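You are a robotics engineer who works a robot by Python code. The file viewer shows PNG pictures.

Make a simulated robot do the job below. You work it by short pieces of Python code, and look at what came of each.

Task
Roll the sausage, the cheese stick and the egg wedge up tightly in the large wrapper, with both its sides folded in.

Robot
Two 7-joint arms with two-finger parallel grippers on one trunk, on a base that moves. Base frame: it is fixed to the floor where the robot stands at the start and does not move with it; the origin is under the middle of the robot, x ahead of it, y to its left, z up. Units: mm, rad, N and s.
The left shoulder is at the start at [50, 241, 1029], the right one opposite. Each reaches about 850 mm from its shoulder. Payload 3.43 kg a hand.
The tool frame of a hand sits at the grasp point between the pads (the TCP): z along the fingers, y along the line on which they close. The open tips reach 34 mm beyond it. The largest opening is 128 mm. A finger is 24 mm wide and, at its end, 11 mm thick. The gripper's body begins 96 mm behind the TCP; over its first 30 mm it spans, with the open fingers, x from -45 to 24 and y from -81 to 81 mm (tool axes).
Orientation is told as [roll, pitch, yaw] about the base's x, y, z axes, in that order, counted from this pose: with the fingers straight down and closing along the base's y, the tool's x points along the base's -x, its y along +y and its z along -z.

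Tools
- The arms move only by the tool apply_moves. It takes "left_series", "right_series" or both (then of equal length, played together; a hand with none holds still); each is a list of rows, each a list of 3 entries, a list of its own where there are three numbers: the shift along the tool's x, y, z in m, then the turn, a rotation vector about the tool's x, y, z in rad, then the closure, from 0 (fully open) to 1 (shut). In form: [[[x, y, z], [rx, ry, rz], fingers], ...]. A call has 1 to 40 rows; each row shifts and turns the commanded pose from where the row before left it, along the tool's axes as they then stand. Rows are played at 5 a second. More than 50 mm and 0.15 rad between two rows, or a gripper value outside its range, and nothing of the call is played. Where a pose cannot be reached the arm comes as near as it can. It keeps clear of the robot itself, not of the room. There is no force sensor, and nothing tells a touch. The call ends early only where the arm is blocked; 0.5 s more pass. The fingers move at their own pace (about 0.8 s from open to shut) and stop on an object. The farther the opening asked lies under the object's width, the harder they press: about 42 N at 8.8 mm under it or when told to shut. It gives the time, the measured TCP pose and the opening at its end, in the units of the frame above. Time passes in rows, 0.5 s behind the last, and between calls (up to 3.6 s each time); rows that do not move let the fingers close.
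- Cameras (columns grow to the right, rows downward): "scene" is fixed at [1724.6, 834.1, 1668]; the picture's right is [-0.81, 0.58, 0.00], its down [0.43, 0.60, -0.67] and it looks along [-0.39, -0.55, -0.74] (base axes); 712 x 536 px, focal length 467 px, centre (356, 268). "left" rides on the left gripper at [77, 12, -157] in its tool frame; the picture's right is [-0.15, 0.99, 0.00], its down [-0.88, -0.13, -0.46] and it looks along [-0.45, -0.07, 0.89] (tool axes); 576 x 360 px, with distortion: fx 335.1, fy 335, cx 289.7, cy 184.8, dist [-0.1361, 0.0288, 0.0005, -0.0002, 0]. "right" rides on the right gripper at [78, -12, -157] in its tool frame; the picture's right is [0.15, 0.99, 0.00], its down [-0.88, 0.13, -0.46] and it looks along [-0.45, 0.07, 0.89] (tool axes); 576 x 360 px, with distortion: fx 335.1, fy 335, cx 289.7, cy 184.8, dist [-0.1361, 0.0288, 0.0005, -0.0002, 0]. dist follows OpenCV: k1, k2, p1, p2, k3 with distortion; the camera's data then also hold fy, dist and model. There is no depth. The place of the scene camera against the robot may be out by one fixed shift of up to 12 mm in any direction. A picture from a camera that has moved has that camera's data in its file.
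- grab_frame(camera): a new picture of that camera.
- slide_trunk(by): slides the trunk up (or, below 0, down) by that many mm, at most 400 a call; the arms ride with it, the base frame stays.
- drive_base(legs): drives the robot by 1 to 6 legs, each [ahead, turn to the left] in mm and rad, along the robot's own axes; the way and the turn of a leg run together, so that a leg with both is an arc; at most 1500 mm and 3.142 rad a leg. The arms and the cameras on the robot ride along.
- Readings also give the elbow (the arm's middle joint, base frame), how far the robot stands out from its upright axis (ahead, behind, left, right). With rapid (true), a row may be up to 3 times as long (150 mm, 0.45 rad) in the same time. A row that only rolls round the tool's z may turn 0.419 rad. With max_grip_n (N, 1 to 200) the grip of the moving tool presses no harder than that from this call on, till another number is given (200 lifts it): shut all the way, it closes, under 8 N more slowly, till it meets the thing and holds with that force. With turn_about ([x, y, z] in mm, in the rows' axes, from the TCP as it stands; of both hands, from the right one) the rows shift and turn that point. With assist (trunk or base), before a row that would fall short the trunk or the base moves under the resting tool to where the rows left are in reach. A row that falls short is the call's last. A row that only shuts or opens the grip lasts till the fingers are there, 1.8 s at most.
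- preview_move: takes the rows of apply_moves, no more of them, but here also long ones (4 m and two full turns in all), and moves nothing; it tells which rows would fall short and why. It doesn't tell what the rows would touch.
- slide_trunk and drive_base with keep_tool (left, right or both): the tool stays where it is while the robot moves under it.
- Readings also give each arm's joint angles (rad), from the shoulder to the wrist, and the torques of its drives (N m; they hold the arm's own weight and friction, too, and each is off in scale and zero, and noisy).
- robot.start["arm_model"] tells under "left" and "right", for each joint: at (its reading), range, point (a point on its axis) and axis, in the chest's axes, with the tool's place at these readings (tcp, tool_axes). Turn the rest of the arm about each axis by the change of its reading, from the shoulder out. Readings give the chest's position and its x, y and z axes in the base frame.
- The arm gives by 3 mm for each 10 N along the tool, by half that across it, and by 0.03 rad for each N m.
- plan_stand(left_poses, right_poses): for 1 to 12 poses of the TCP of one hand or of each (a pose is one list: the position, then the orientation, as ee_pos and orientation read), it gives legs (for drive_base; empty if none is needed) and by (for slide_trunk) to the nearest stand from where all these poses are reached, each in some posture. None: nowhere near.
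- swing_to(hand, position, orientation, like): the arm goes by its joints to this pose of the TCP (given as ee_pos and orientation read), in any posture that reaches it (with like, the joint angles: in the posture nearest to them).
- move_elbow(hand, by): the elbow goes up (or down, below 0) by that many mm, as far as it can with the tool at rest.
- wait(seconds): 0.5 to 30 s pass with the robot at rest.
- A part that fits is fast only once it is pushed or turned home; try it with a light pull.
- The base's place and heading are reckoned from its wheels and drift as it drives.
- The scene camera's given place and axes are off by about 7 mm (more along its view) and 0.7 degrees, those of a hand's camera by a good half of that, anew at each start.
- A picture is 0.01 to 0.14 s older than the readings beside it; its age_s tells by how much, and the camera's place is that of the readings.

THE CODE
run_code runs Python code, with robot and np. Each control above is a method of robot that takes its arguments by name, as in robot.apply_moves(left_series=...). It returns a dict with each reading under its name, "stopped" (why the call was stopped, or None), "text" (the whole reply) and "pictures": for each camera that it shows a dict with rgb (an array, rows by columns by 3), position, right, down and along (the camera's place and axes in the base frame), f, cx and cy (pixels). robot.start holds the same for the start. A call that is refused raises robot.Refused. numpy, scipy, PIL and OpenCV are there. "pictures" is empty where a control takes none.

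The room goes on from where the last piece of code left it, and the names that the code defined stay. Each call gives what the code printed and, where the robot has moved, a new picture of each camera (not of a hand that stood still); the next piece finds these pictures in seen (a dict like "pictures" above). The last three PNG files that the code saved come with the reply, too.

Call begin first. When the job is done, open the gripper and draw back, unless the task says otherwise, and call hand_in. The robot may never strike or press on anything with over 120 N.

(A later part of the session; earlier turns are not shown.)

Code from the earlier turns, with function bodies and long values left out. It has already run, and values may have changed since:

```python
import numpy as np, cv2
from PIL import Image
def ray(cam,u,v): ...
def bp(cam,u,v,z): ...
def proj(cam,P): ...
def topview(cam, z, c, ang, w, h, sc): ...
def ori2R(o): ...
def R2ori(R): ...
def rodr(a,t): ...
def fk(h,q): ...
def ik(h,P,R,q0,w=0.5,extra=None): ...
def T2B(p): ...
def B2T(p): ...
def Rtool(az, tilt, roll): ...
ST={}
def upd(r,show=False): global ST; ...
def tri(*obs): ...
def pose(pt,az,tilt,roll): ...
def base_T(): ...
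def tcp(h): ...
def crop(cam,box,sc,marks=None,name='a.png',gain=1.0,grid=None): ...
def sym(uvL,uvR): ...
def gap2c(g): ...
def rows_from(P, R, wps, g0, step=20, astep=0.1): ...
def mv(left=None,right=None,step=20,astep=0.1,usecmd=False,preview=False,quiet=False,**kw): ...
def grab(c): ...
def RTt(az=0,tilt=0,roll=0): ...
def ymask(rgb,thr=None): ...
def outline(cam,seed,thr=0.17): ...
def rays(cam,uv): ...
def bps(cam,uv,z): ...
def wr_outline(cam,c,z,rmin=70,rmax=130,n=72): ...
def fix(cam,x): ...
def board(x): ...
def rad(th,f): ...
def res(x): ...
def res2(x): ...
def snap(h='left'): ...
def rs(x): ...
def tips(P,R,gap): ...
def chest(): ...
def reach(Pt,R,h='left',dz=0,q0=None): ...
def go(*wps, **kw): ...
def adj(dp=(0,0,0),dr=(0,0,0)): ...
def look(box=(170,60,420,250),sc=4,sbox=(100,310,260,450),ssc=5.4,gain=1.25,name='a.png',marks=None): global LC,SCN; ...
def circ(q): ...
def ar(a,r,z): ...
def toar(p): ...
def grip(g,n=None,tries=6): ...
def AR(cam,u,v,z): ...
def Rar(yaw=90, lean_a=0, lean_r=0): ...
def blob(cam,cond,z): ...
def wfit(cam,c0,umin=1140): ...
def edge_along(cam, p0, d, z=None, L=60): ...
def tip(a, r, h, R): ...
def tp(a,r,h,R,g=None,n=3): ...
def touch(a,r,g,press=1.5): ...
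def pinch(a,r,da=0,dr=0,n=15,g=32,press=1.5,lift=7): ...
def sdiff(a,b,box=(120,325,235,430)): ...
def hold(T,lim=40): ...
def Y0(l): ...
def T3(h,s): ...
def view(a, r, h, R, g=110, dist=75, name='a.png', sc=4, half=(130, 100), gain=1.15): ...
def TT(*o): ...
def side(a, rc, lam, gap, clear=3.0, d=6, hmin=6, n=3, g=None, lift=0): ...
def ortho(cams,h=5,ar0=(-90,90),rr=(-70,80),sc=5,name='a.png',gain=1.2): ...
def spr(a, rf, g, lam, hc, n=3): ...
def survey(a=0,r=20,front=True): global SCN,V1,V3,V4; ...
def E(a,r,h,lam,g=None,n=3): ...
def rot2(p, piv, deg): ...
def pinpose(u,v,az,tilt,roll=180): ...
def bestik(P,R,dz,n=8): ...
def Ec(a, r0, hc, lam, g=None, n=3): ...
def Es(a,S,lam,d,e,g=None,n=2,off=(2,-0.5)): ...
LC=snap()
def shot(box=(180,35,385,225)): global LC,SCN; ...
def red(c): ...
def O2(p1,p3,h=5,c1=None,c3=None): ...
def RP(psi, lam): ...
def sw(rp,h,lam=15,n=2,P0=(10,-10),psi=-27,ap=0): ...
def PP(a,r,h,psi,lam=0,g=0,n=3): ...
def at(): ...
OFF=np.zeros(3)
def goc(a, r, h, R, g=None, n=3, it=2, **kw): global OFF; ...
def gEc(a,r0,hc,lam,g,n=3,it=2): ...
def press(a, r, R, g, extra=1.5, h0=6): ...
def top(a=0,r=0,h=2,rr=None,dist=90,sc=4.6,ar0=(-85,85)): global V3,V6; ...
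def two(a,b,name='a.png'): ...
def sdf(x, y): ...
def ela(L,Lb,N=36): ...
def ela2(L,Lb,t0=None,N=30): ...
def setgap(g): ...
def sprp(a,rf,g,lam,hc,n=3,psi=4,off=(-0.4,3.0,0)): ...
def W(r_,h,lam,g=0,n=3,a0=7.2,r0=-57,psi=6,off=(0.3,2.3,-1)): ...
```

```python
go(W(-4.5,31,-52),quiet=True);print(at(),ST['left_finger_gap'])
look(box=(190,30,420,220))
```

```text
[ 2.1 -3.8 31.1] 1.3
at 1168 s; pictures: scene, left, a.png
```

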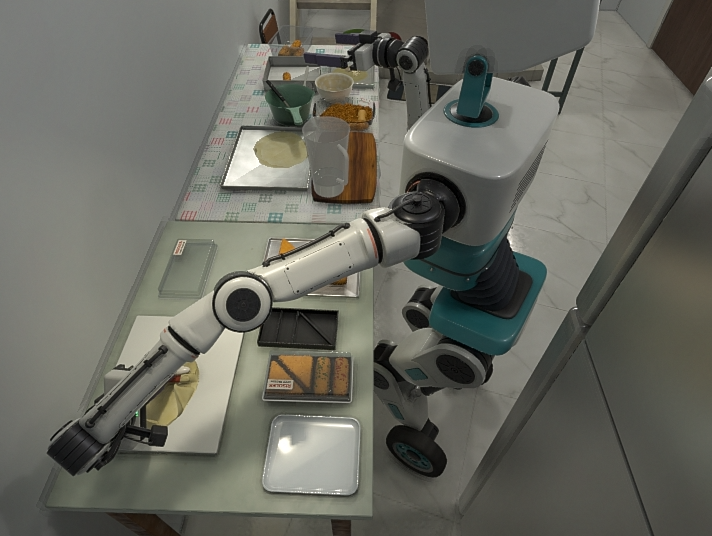

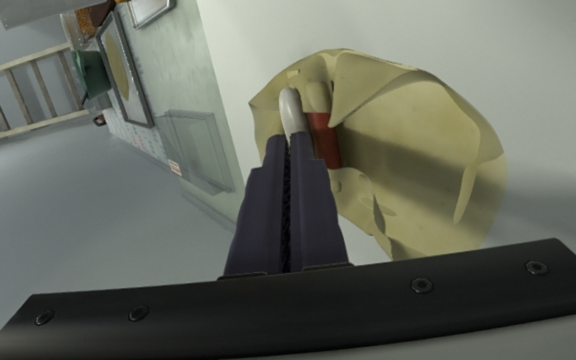

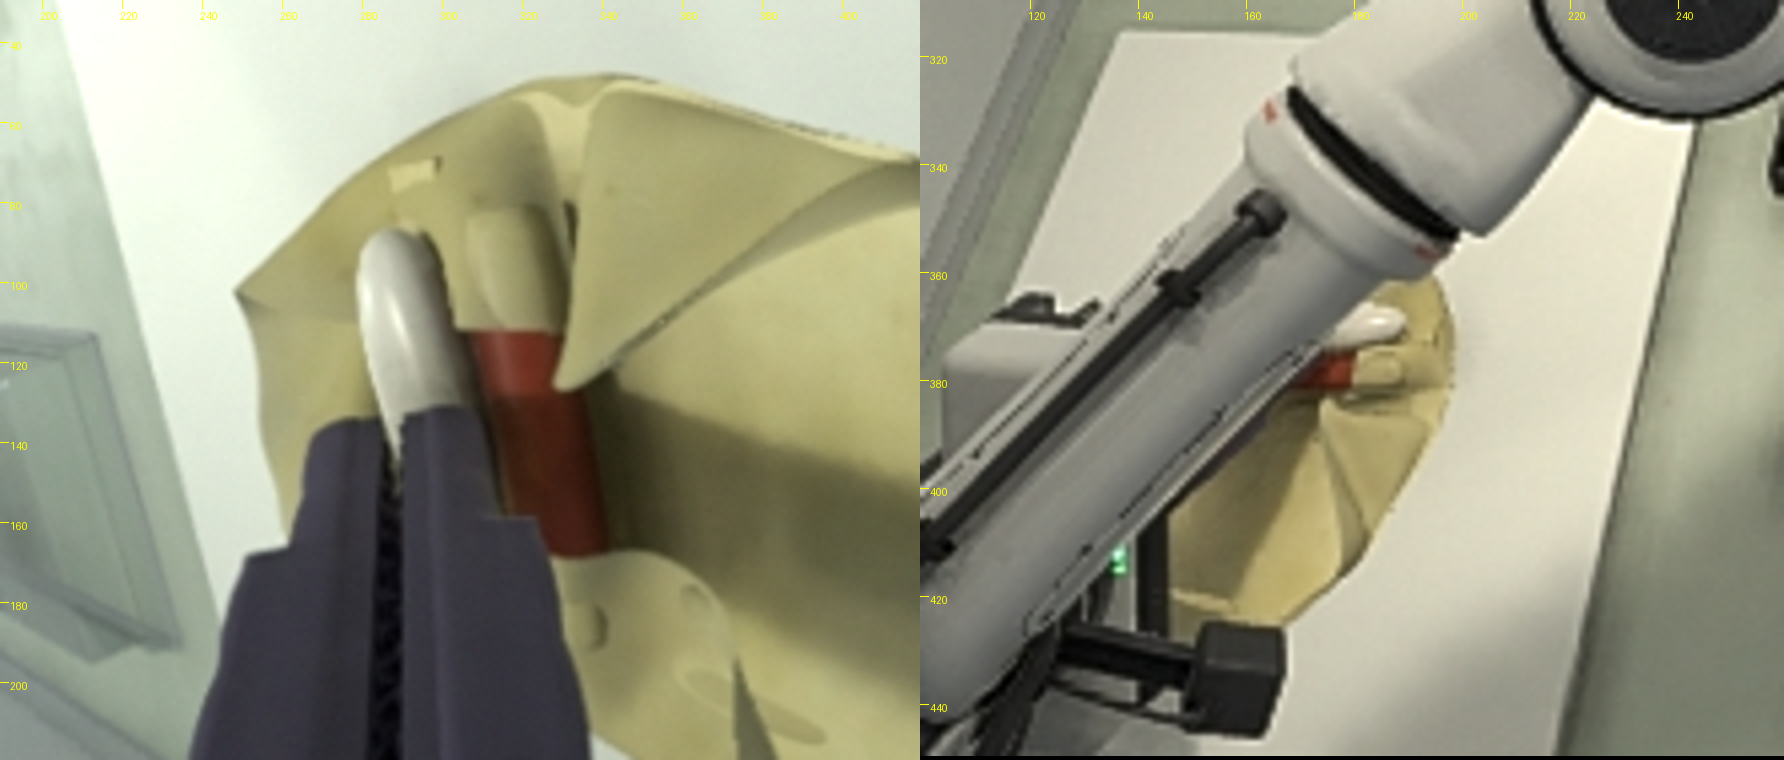

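```python
lam=-52;s,c=np.sin(np.radians(52)),np.cos(np.radians(52))
r0,h0=-5.5,31.5
def Wo(g,back,n=3): return W(r0-(g/2)*c+back*s,h0+(g/2)*s+back*c,lam,g=g,n=n)
go(Wo(0,0,2),Wo(6,0),Wo(14,0),Wo(14,0,2),quiet=True,max_grip_n=200);print(at(),ST['left_finger_gap'])
look(box=(190,30,420,220),name='b.png')
go(Wo(14,12,4),Wo(14,30,4),quiet=True);print(at(),ST['left_finger_gap'])
look(box=(190,30,420,220))
```

```text
[ 3.8 -9.4 37.9] 14.2
[ 0.5 14.  55.3] 14.2
at 1173 s; pictures: scene, left, b.png, a.png
```

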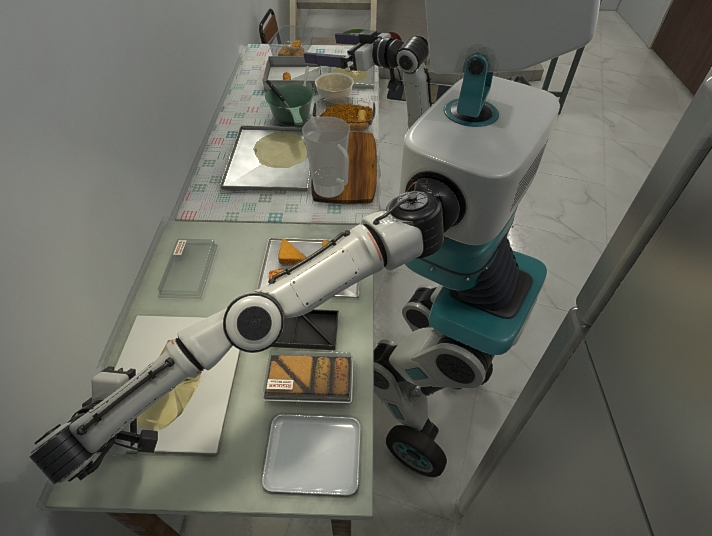

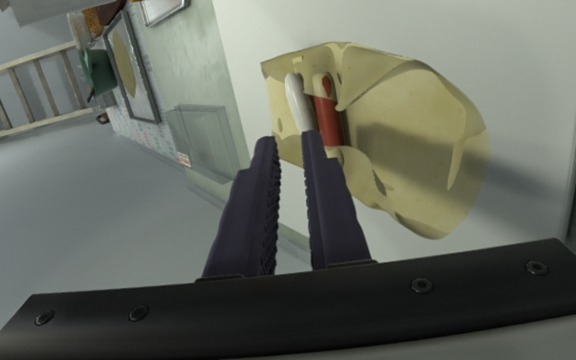

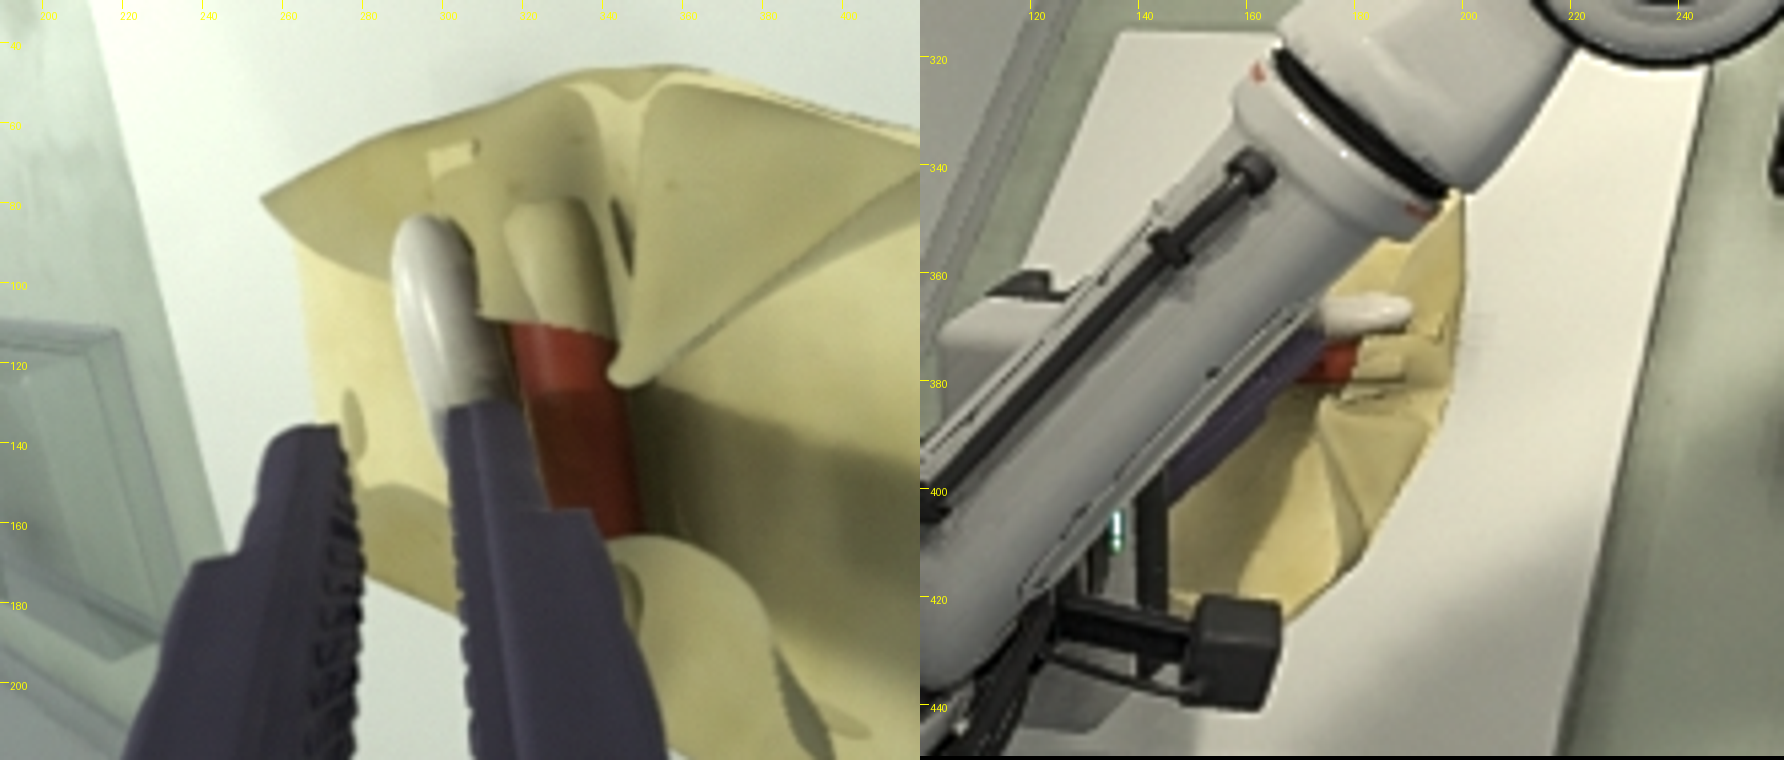

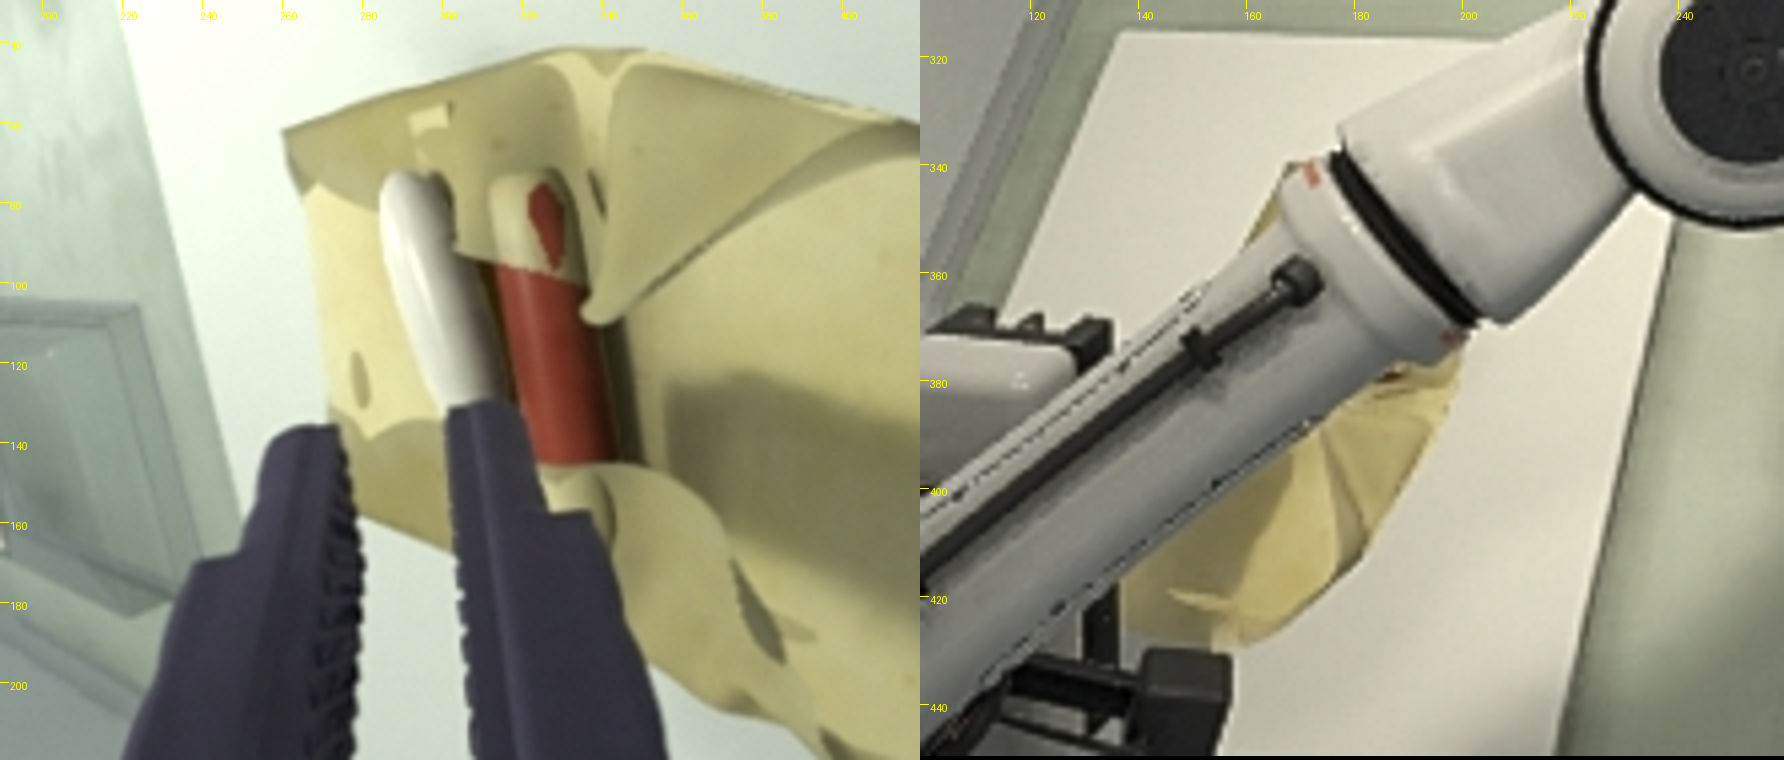

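```python
go(tp(0,14,80,RP(6,-25),40,4),quiet=True)
go(tp(0,0,90,Y0(0),90,4),quiet=True)
go(tp(0,0,90,Rar(90,0,0),110,4),quiet=True,astep=0.14)
top(0,10)
print(at())
```

```text
[  0.6 -16.6 100.2]
at 1181 s; pictures: scene, left, a.png
```

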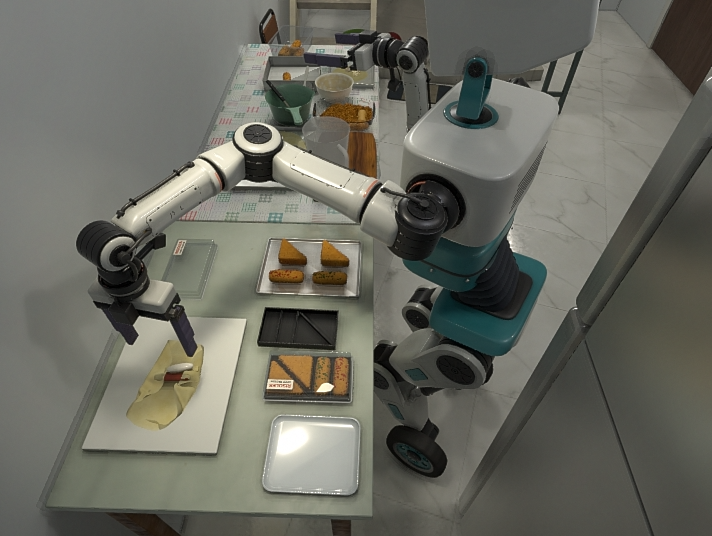

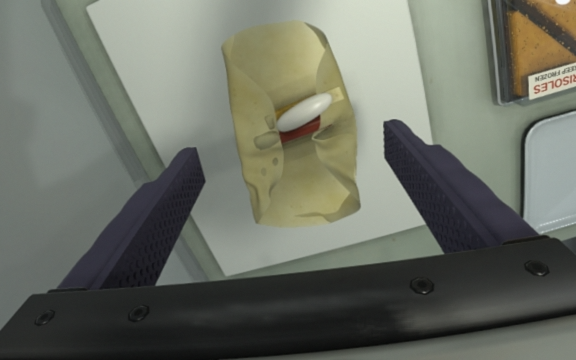

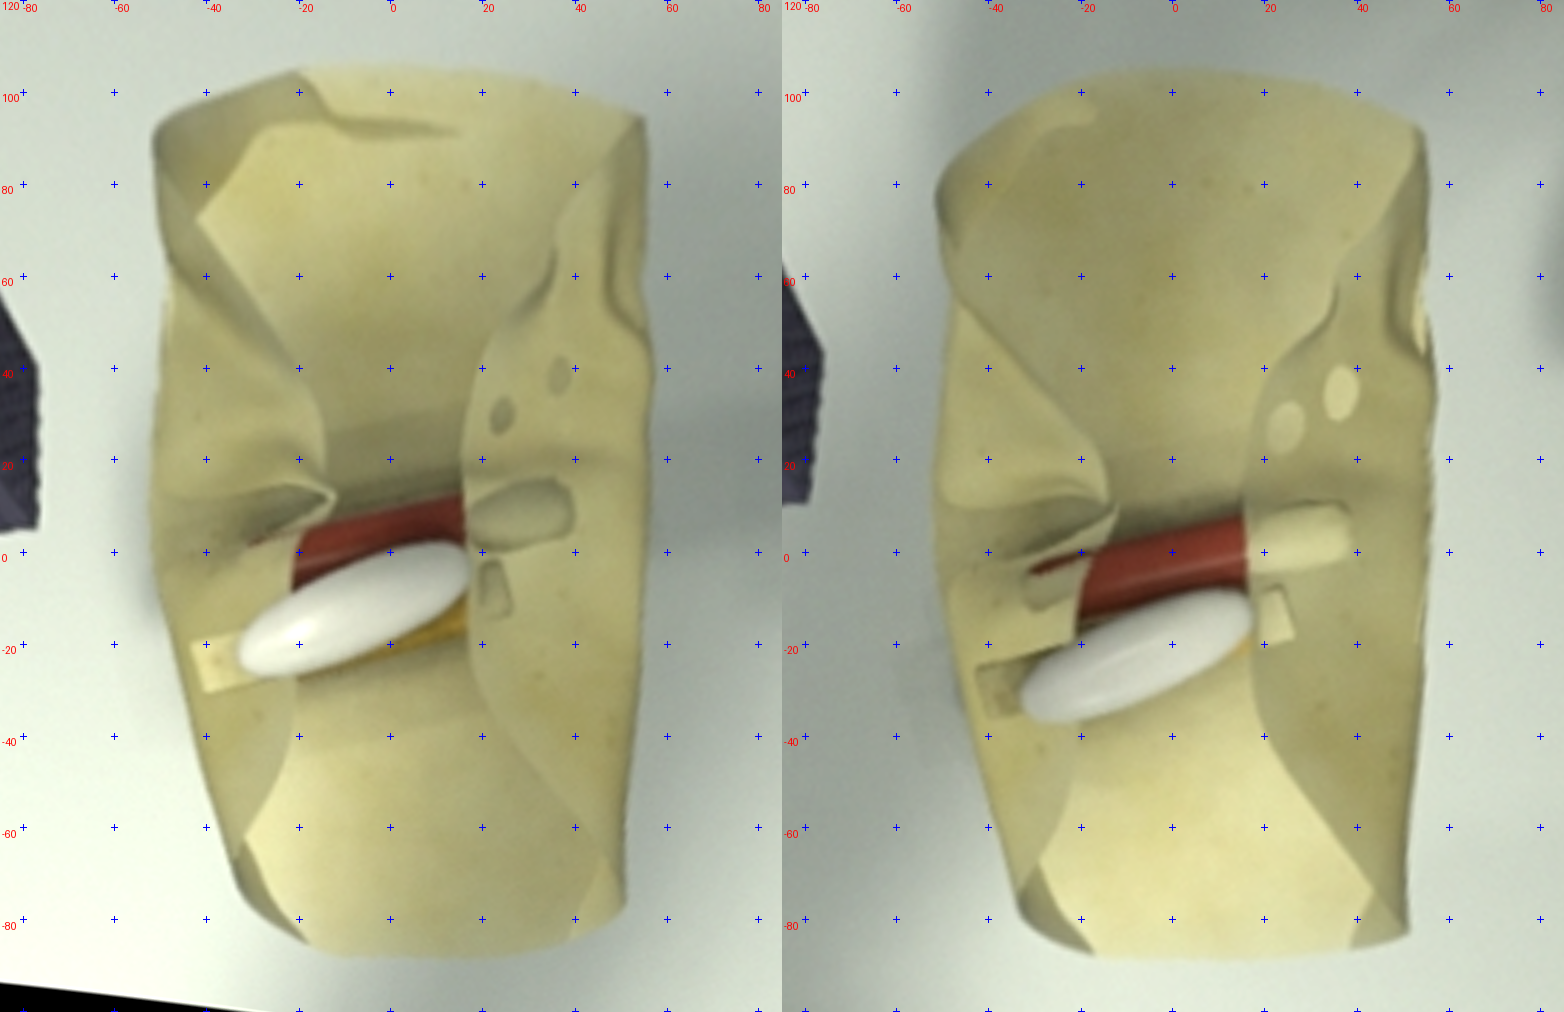

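```python
c1=view(0,-8,10,Rar(90,0,15),dist=50,name='a.png',sc=5,half=(130,80))
c2=view(0,-8,10,Rar(90,0,-30),dist=50,name='b.png',sc=5,half=(130,80))
```

```text
at 1184 s; pictures: scene, left, a.png, b.png
```

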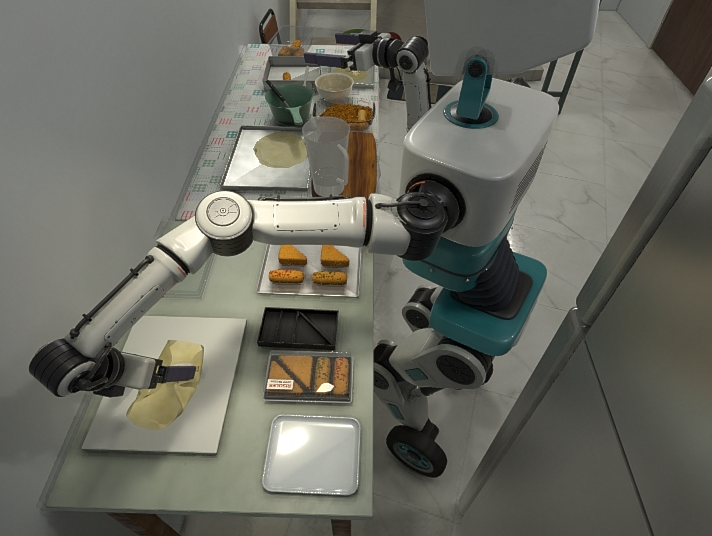

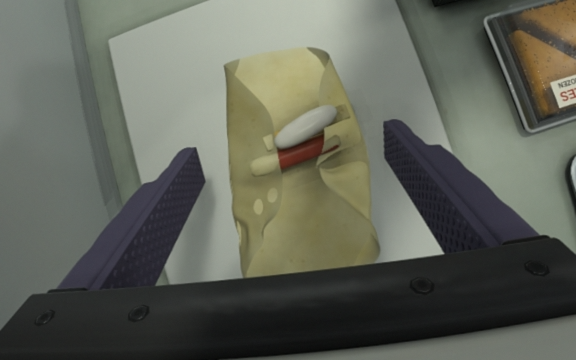

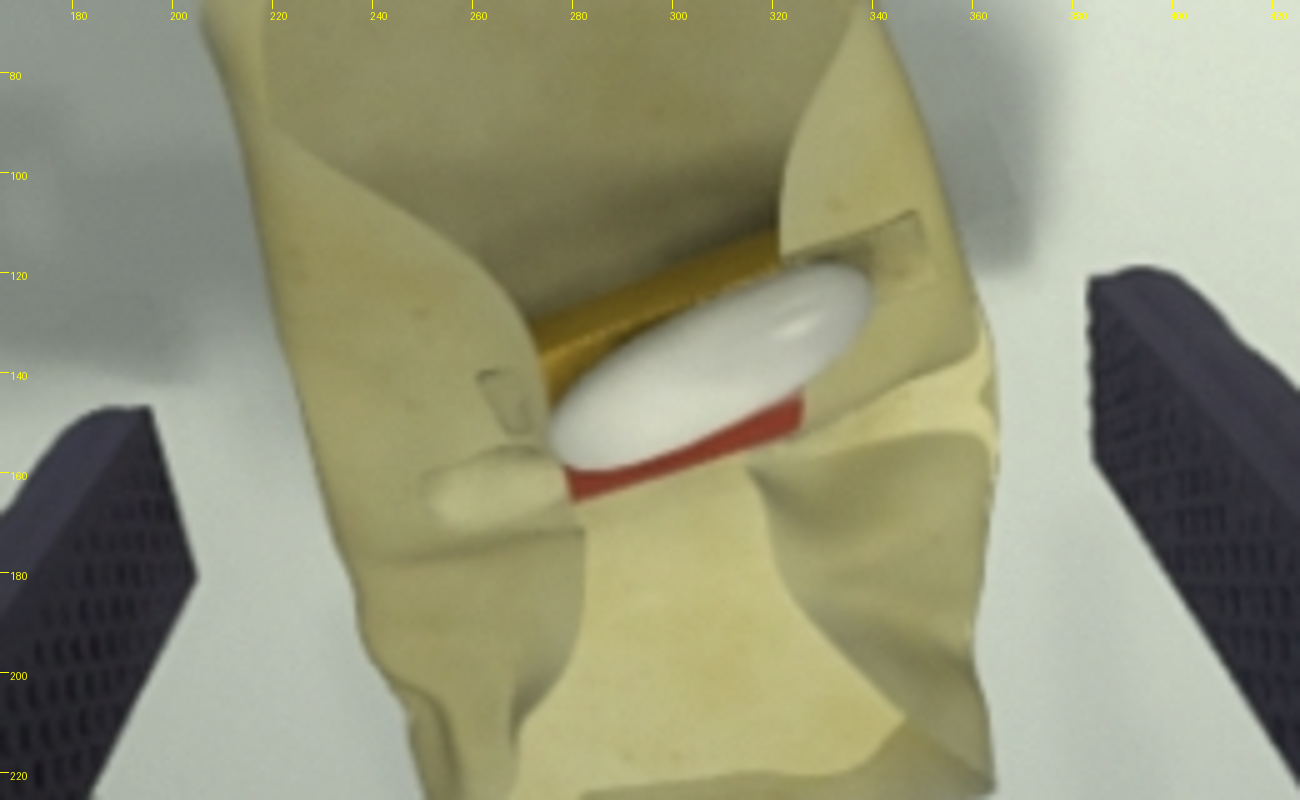

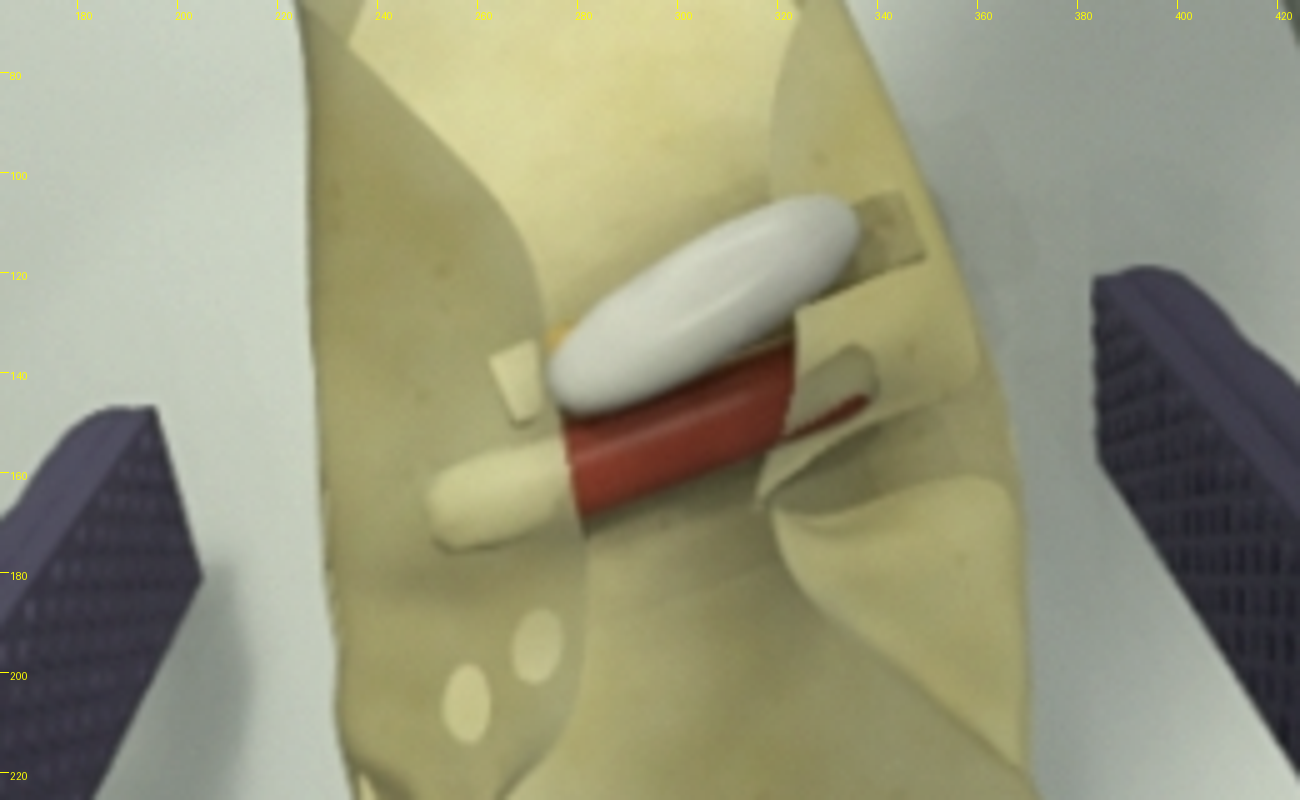

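```python
def px(X,Y,x0,y0,sc=5): return (x0+X/sc-0.5,y0+Y/sc-0.5)
P={'egg far':((550,432),(552,380)),'egg near':((868,290),(855,220)),'C near front':((917,210),(897,192)),'C far front':((477,375),(490,355)),'S far':((422,500),(428,515)),'pleat':((748,465),(757,505)),'egg ctr':((710,364),(704,304))}
for k,(p,q) in P.items():
    try: print(k,TT((c1,*px(*p,166,66)),(c2,*px(*q,165,66))))
    except Exception as e: print(k,e)
print('S near',AR(c2,*px(878,375,165,66),793.2+10))
ortho([c1,c2],h=11,rr=(-60,50),ar0=(-65,65),sc=6)
```

```text
egg far (array([ 14.5, -11.8,  18.9]), [0.5, 0.5])
egg near (array([-32.1, -29. ,  19.7]), [0.5, 0.5])
C near front (array([-40.2, -35. ,  10.3]), [0.1, 0.1])
C far front (array([ 24.2, -18.4,  11.6]), [0.6, 0.6])
S far (array([37. ,  4.2, 10. ]), [0.9, 0.9])
pleat (array([-13.1,   8.9,   6.1]), [0.2, 0.2])
egg ctr (array([ -9.2, -19.9,  19. ]), [0.1, 0.1])
S near [-33.68  -7.7  803.2 ]
at 1184 s; pictures: a.png
```

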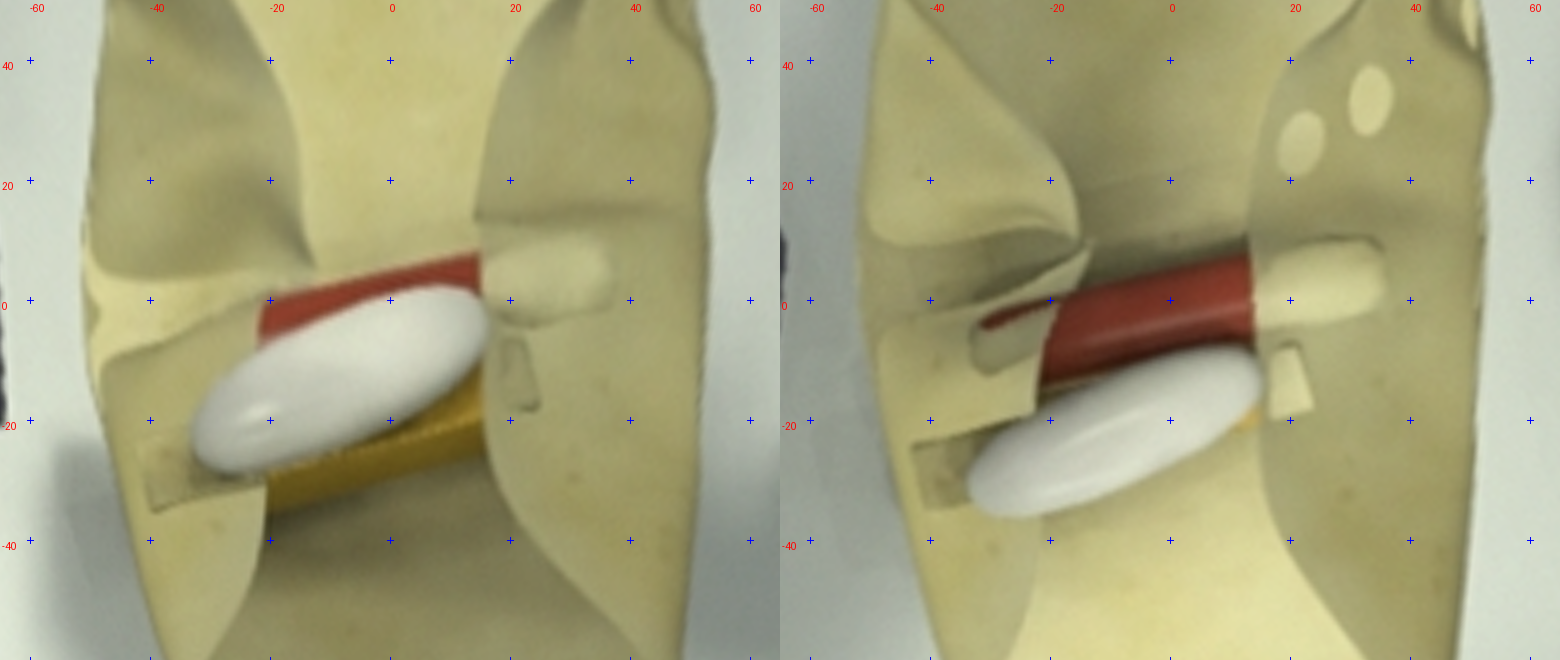

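```python
go(tp(-8,-20,90,Rar(90,0,0),60,3),quiet=True)
go(tp(-8,-20,90,RP(19,0),40,3),quiet=True,astep=0.14)
setgap(30)
goc(-8,-19.6,32,RP(19,0),30,n=4)
goc(-8,-19.6,17.3,RP(19,0),30,n=4)
look(box=(190,60,400,230))
```

```text
gap set 29.8
at [ -8.5 -19.7  31.5] off [ 0.3  3.4 -0.9] gap 29.8
at [ -7.  -18.5  17.2] off [1.  3.4 0.2] gap 29.8
at 1193 s; pictures: scene, left, a.png
```

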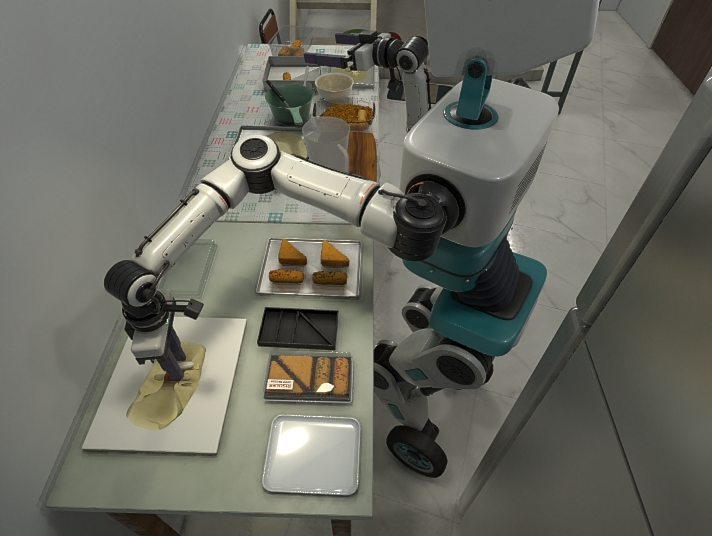

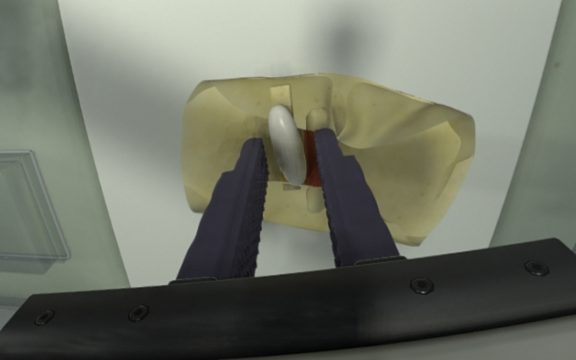

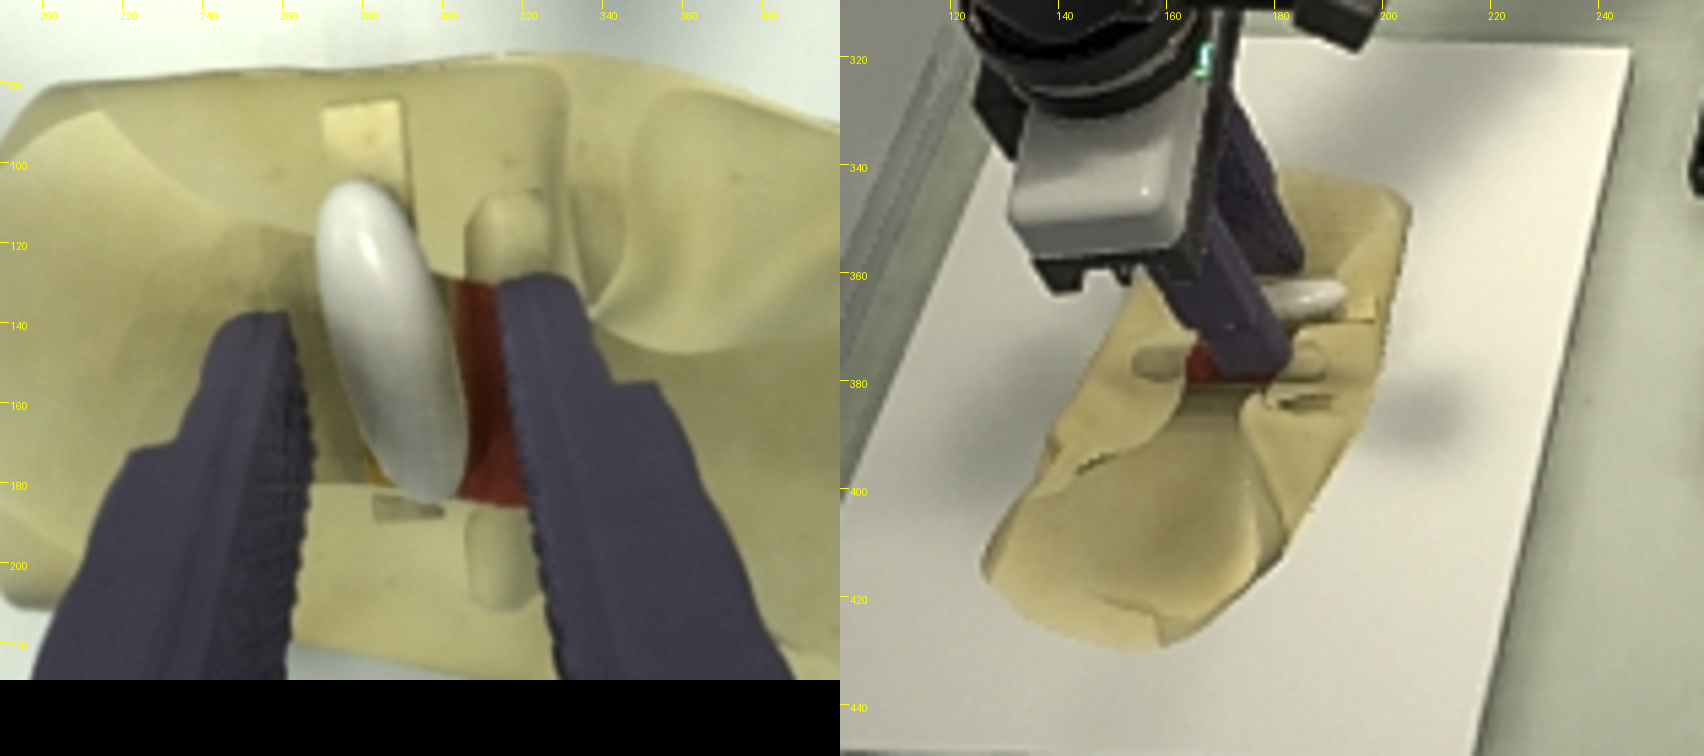

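```python
grip(0,4,tries=10)
print(at())
p=at()-OFF
go(tp(p[0],p[1],p[2]+8,RP(19,0),0,3),tp(p[0],p[1],p[2]+25,RP(19,0),0,3),quiet=True);print(at(),ST['left_finger_gap'])
look(box=(190,60,400,230))
```

```text
gap 15.8
[ -7.2 -18.5  17.2]
[ -7.6 -20.   41.1] 15.8
at 1199 s; pictures: scene, left, a.png
```

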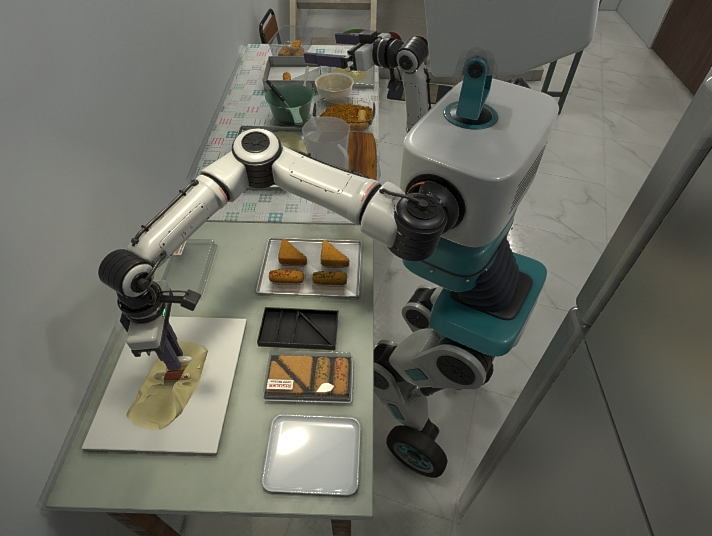

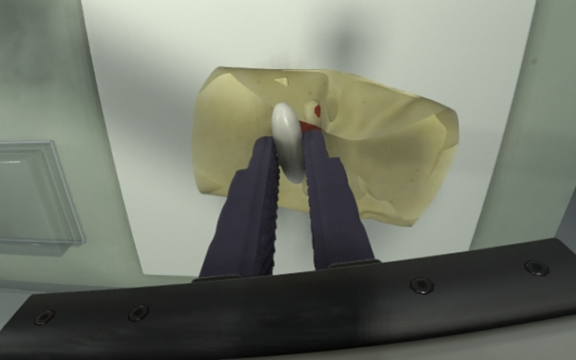

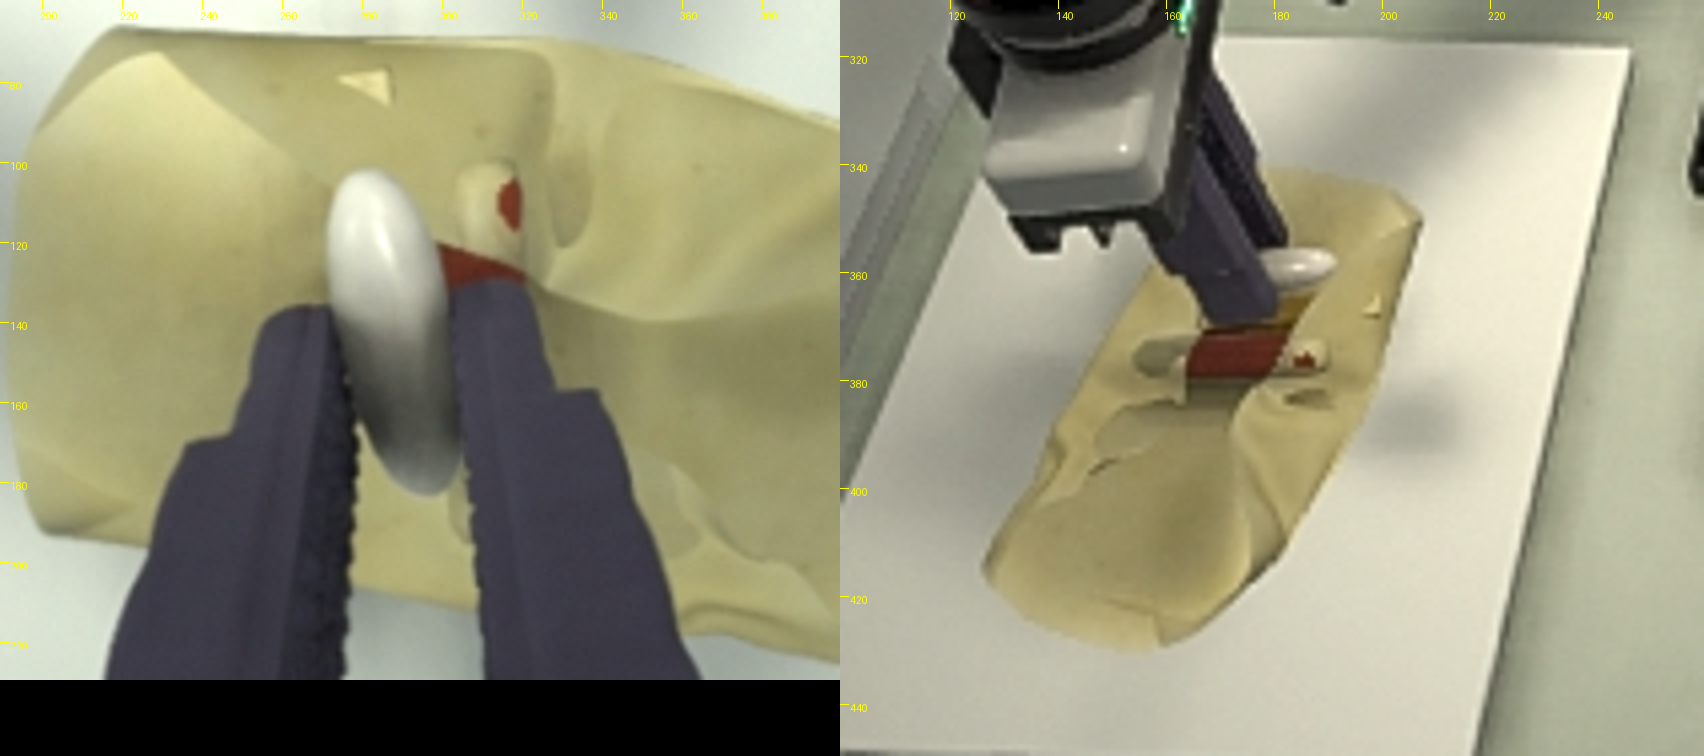

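```python
go(tp(0,-60,45,RP(10,0),0,3),tp(5,-120,30,RP(5,0),0,3),quiet=True)
goc(5,-120,14,RP(5,0),0,n=3)
goc(5,-120,7.5,RP(5,0),0,n=3)
look(box=(190,60,400,230),name='b.png')
setgap(26)
go(tp(5,-122,50,RP(5,0),26,4),quiet=True)
go(tp(0,-40,90,RP(0,0),90,3),quiet=True)
go(tp(0,-20,90,Rar(90,0,0),110,4),quiet=True,astep=0.14)
top(0,-10,h=8,rr=(-135,85),sc=4.4)
```

```text
at [   2.7 -118.9   13.4] off [-1.2  3.7  0.1] gap 15.8
at [   4.9 -119.4    7.4] off [0.6 3.  0.4] gap 15.8
gap set 26.1
at 1212 s; pictures: scene, left, b.png, a.png
```

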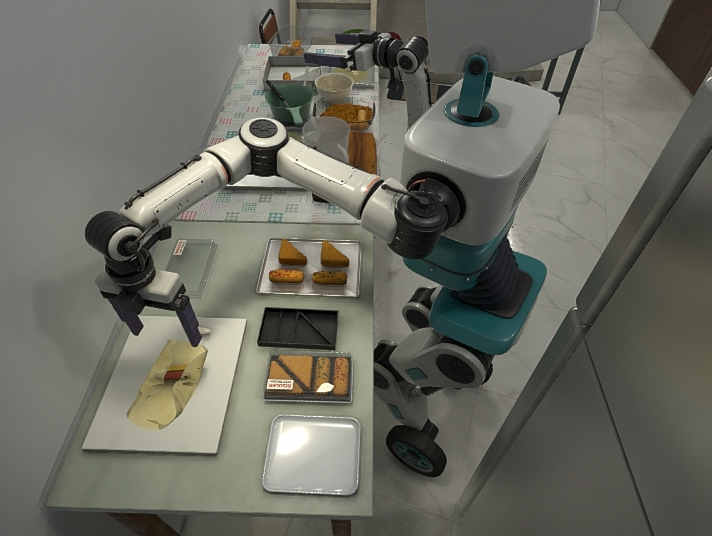

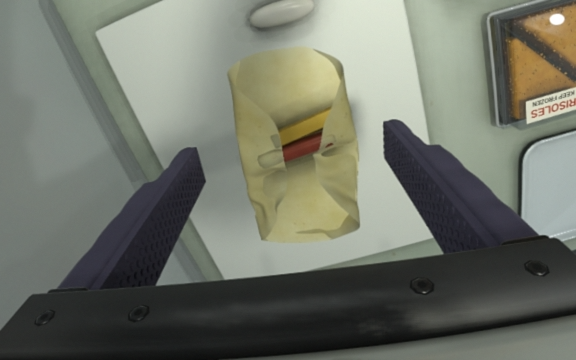

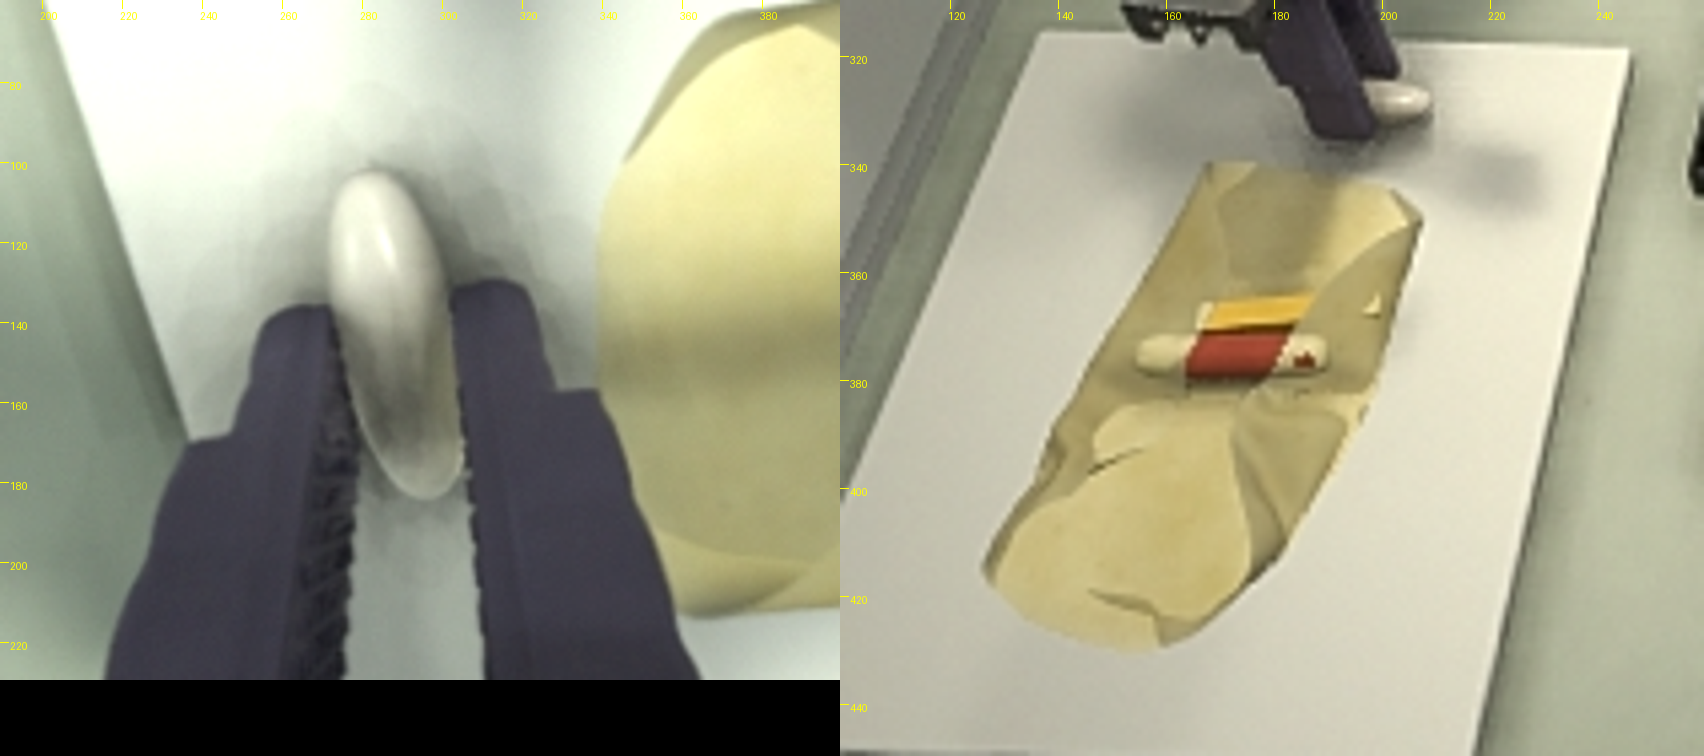

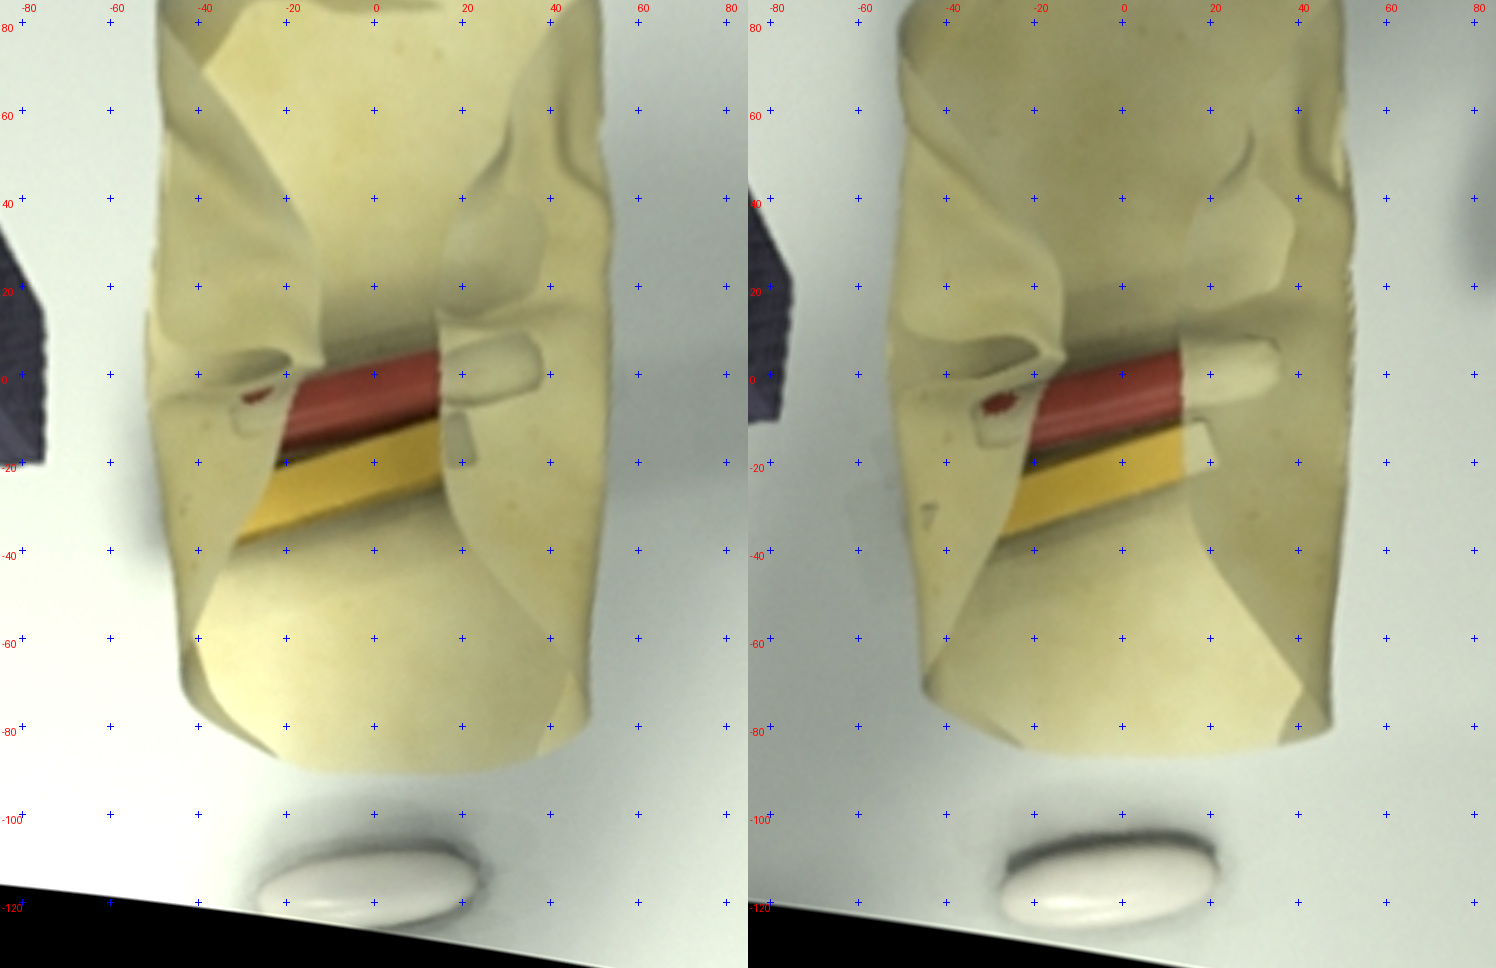

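```python
go(tp(4,-11,90,Rar(90,0,0),60,3),quiet=True)
go(tp(4,-11,90,RP(6,0),40,3),quiet=True,astep=0.14)
setgap(39)
goc(4,-11.2,24,RP(6,0),39,n=4)
look(box=(190,60,400,230),name='b.png')
goc(4,-11.2,4,RP(6,0),39,n=5,it=1)
look(box=(190,60,400,230))
```

```text
gap set 38.6
at [  4.2 -10.5  24.9] off [ 0.5  1.4 -0.6] gap 38.6
at [ 4.4 -9.3  4.8] off [0.9 3.3 0.2] gap 38.6
at 1219 s; pictures: scene, left, b.png, a.png
```

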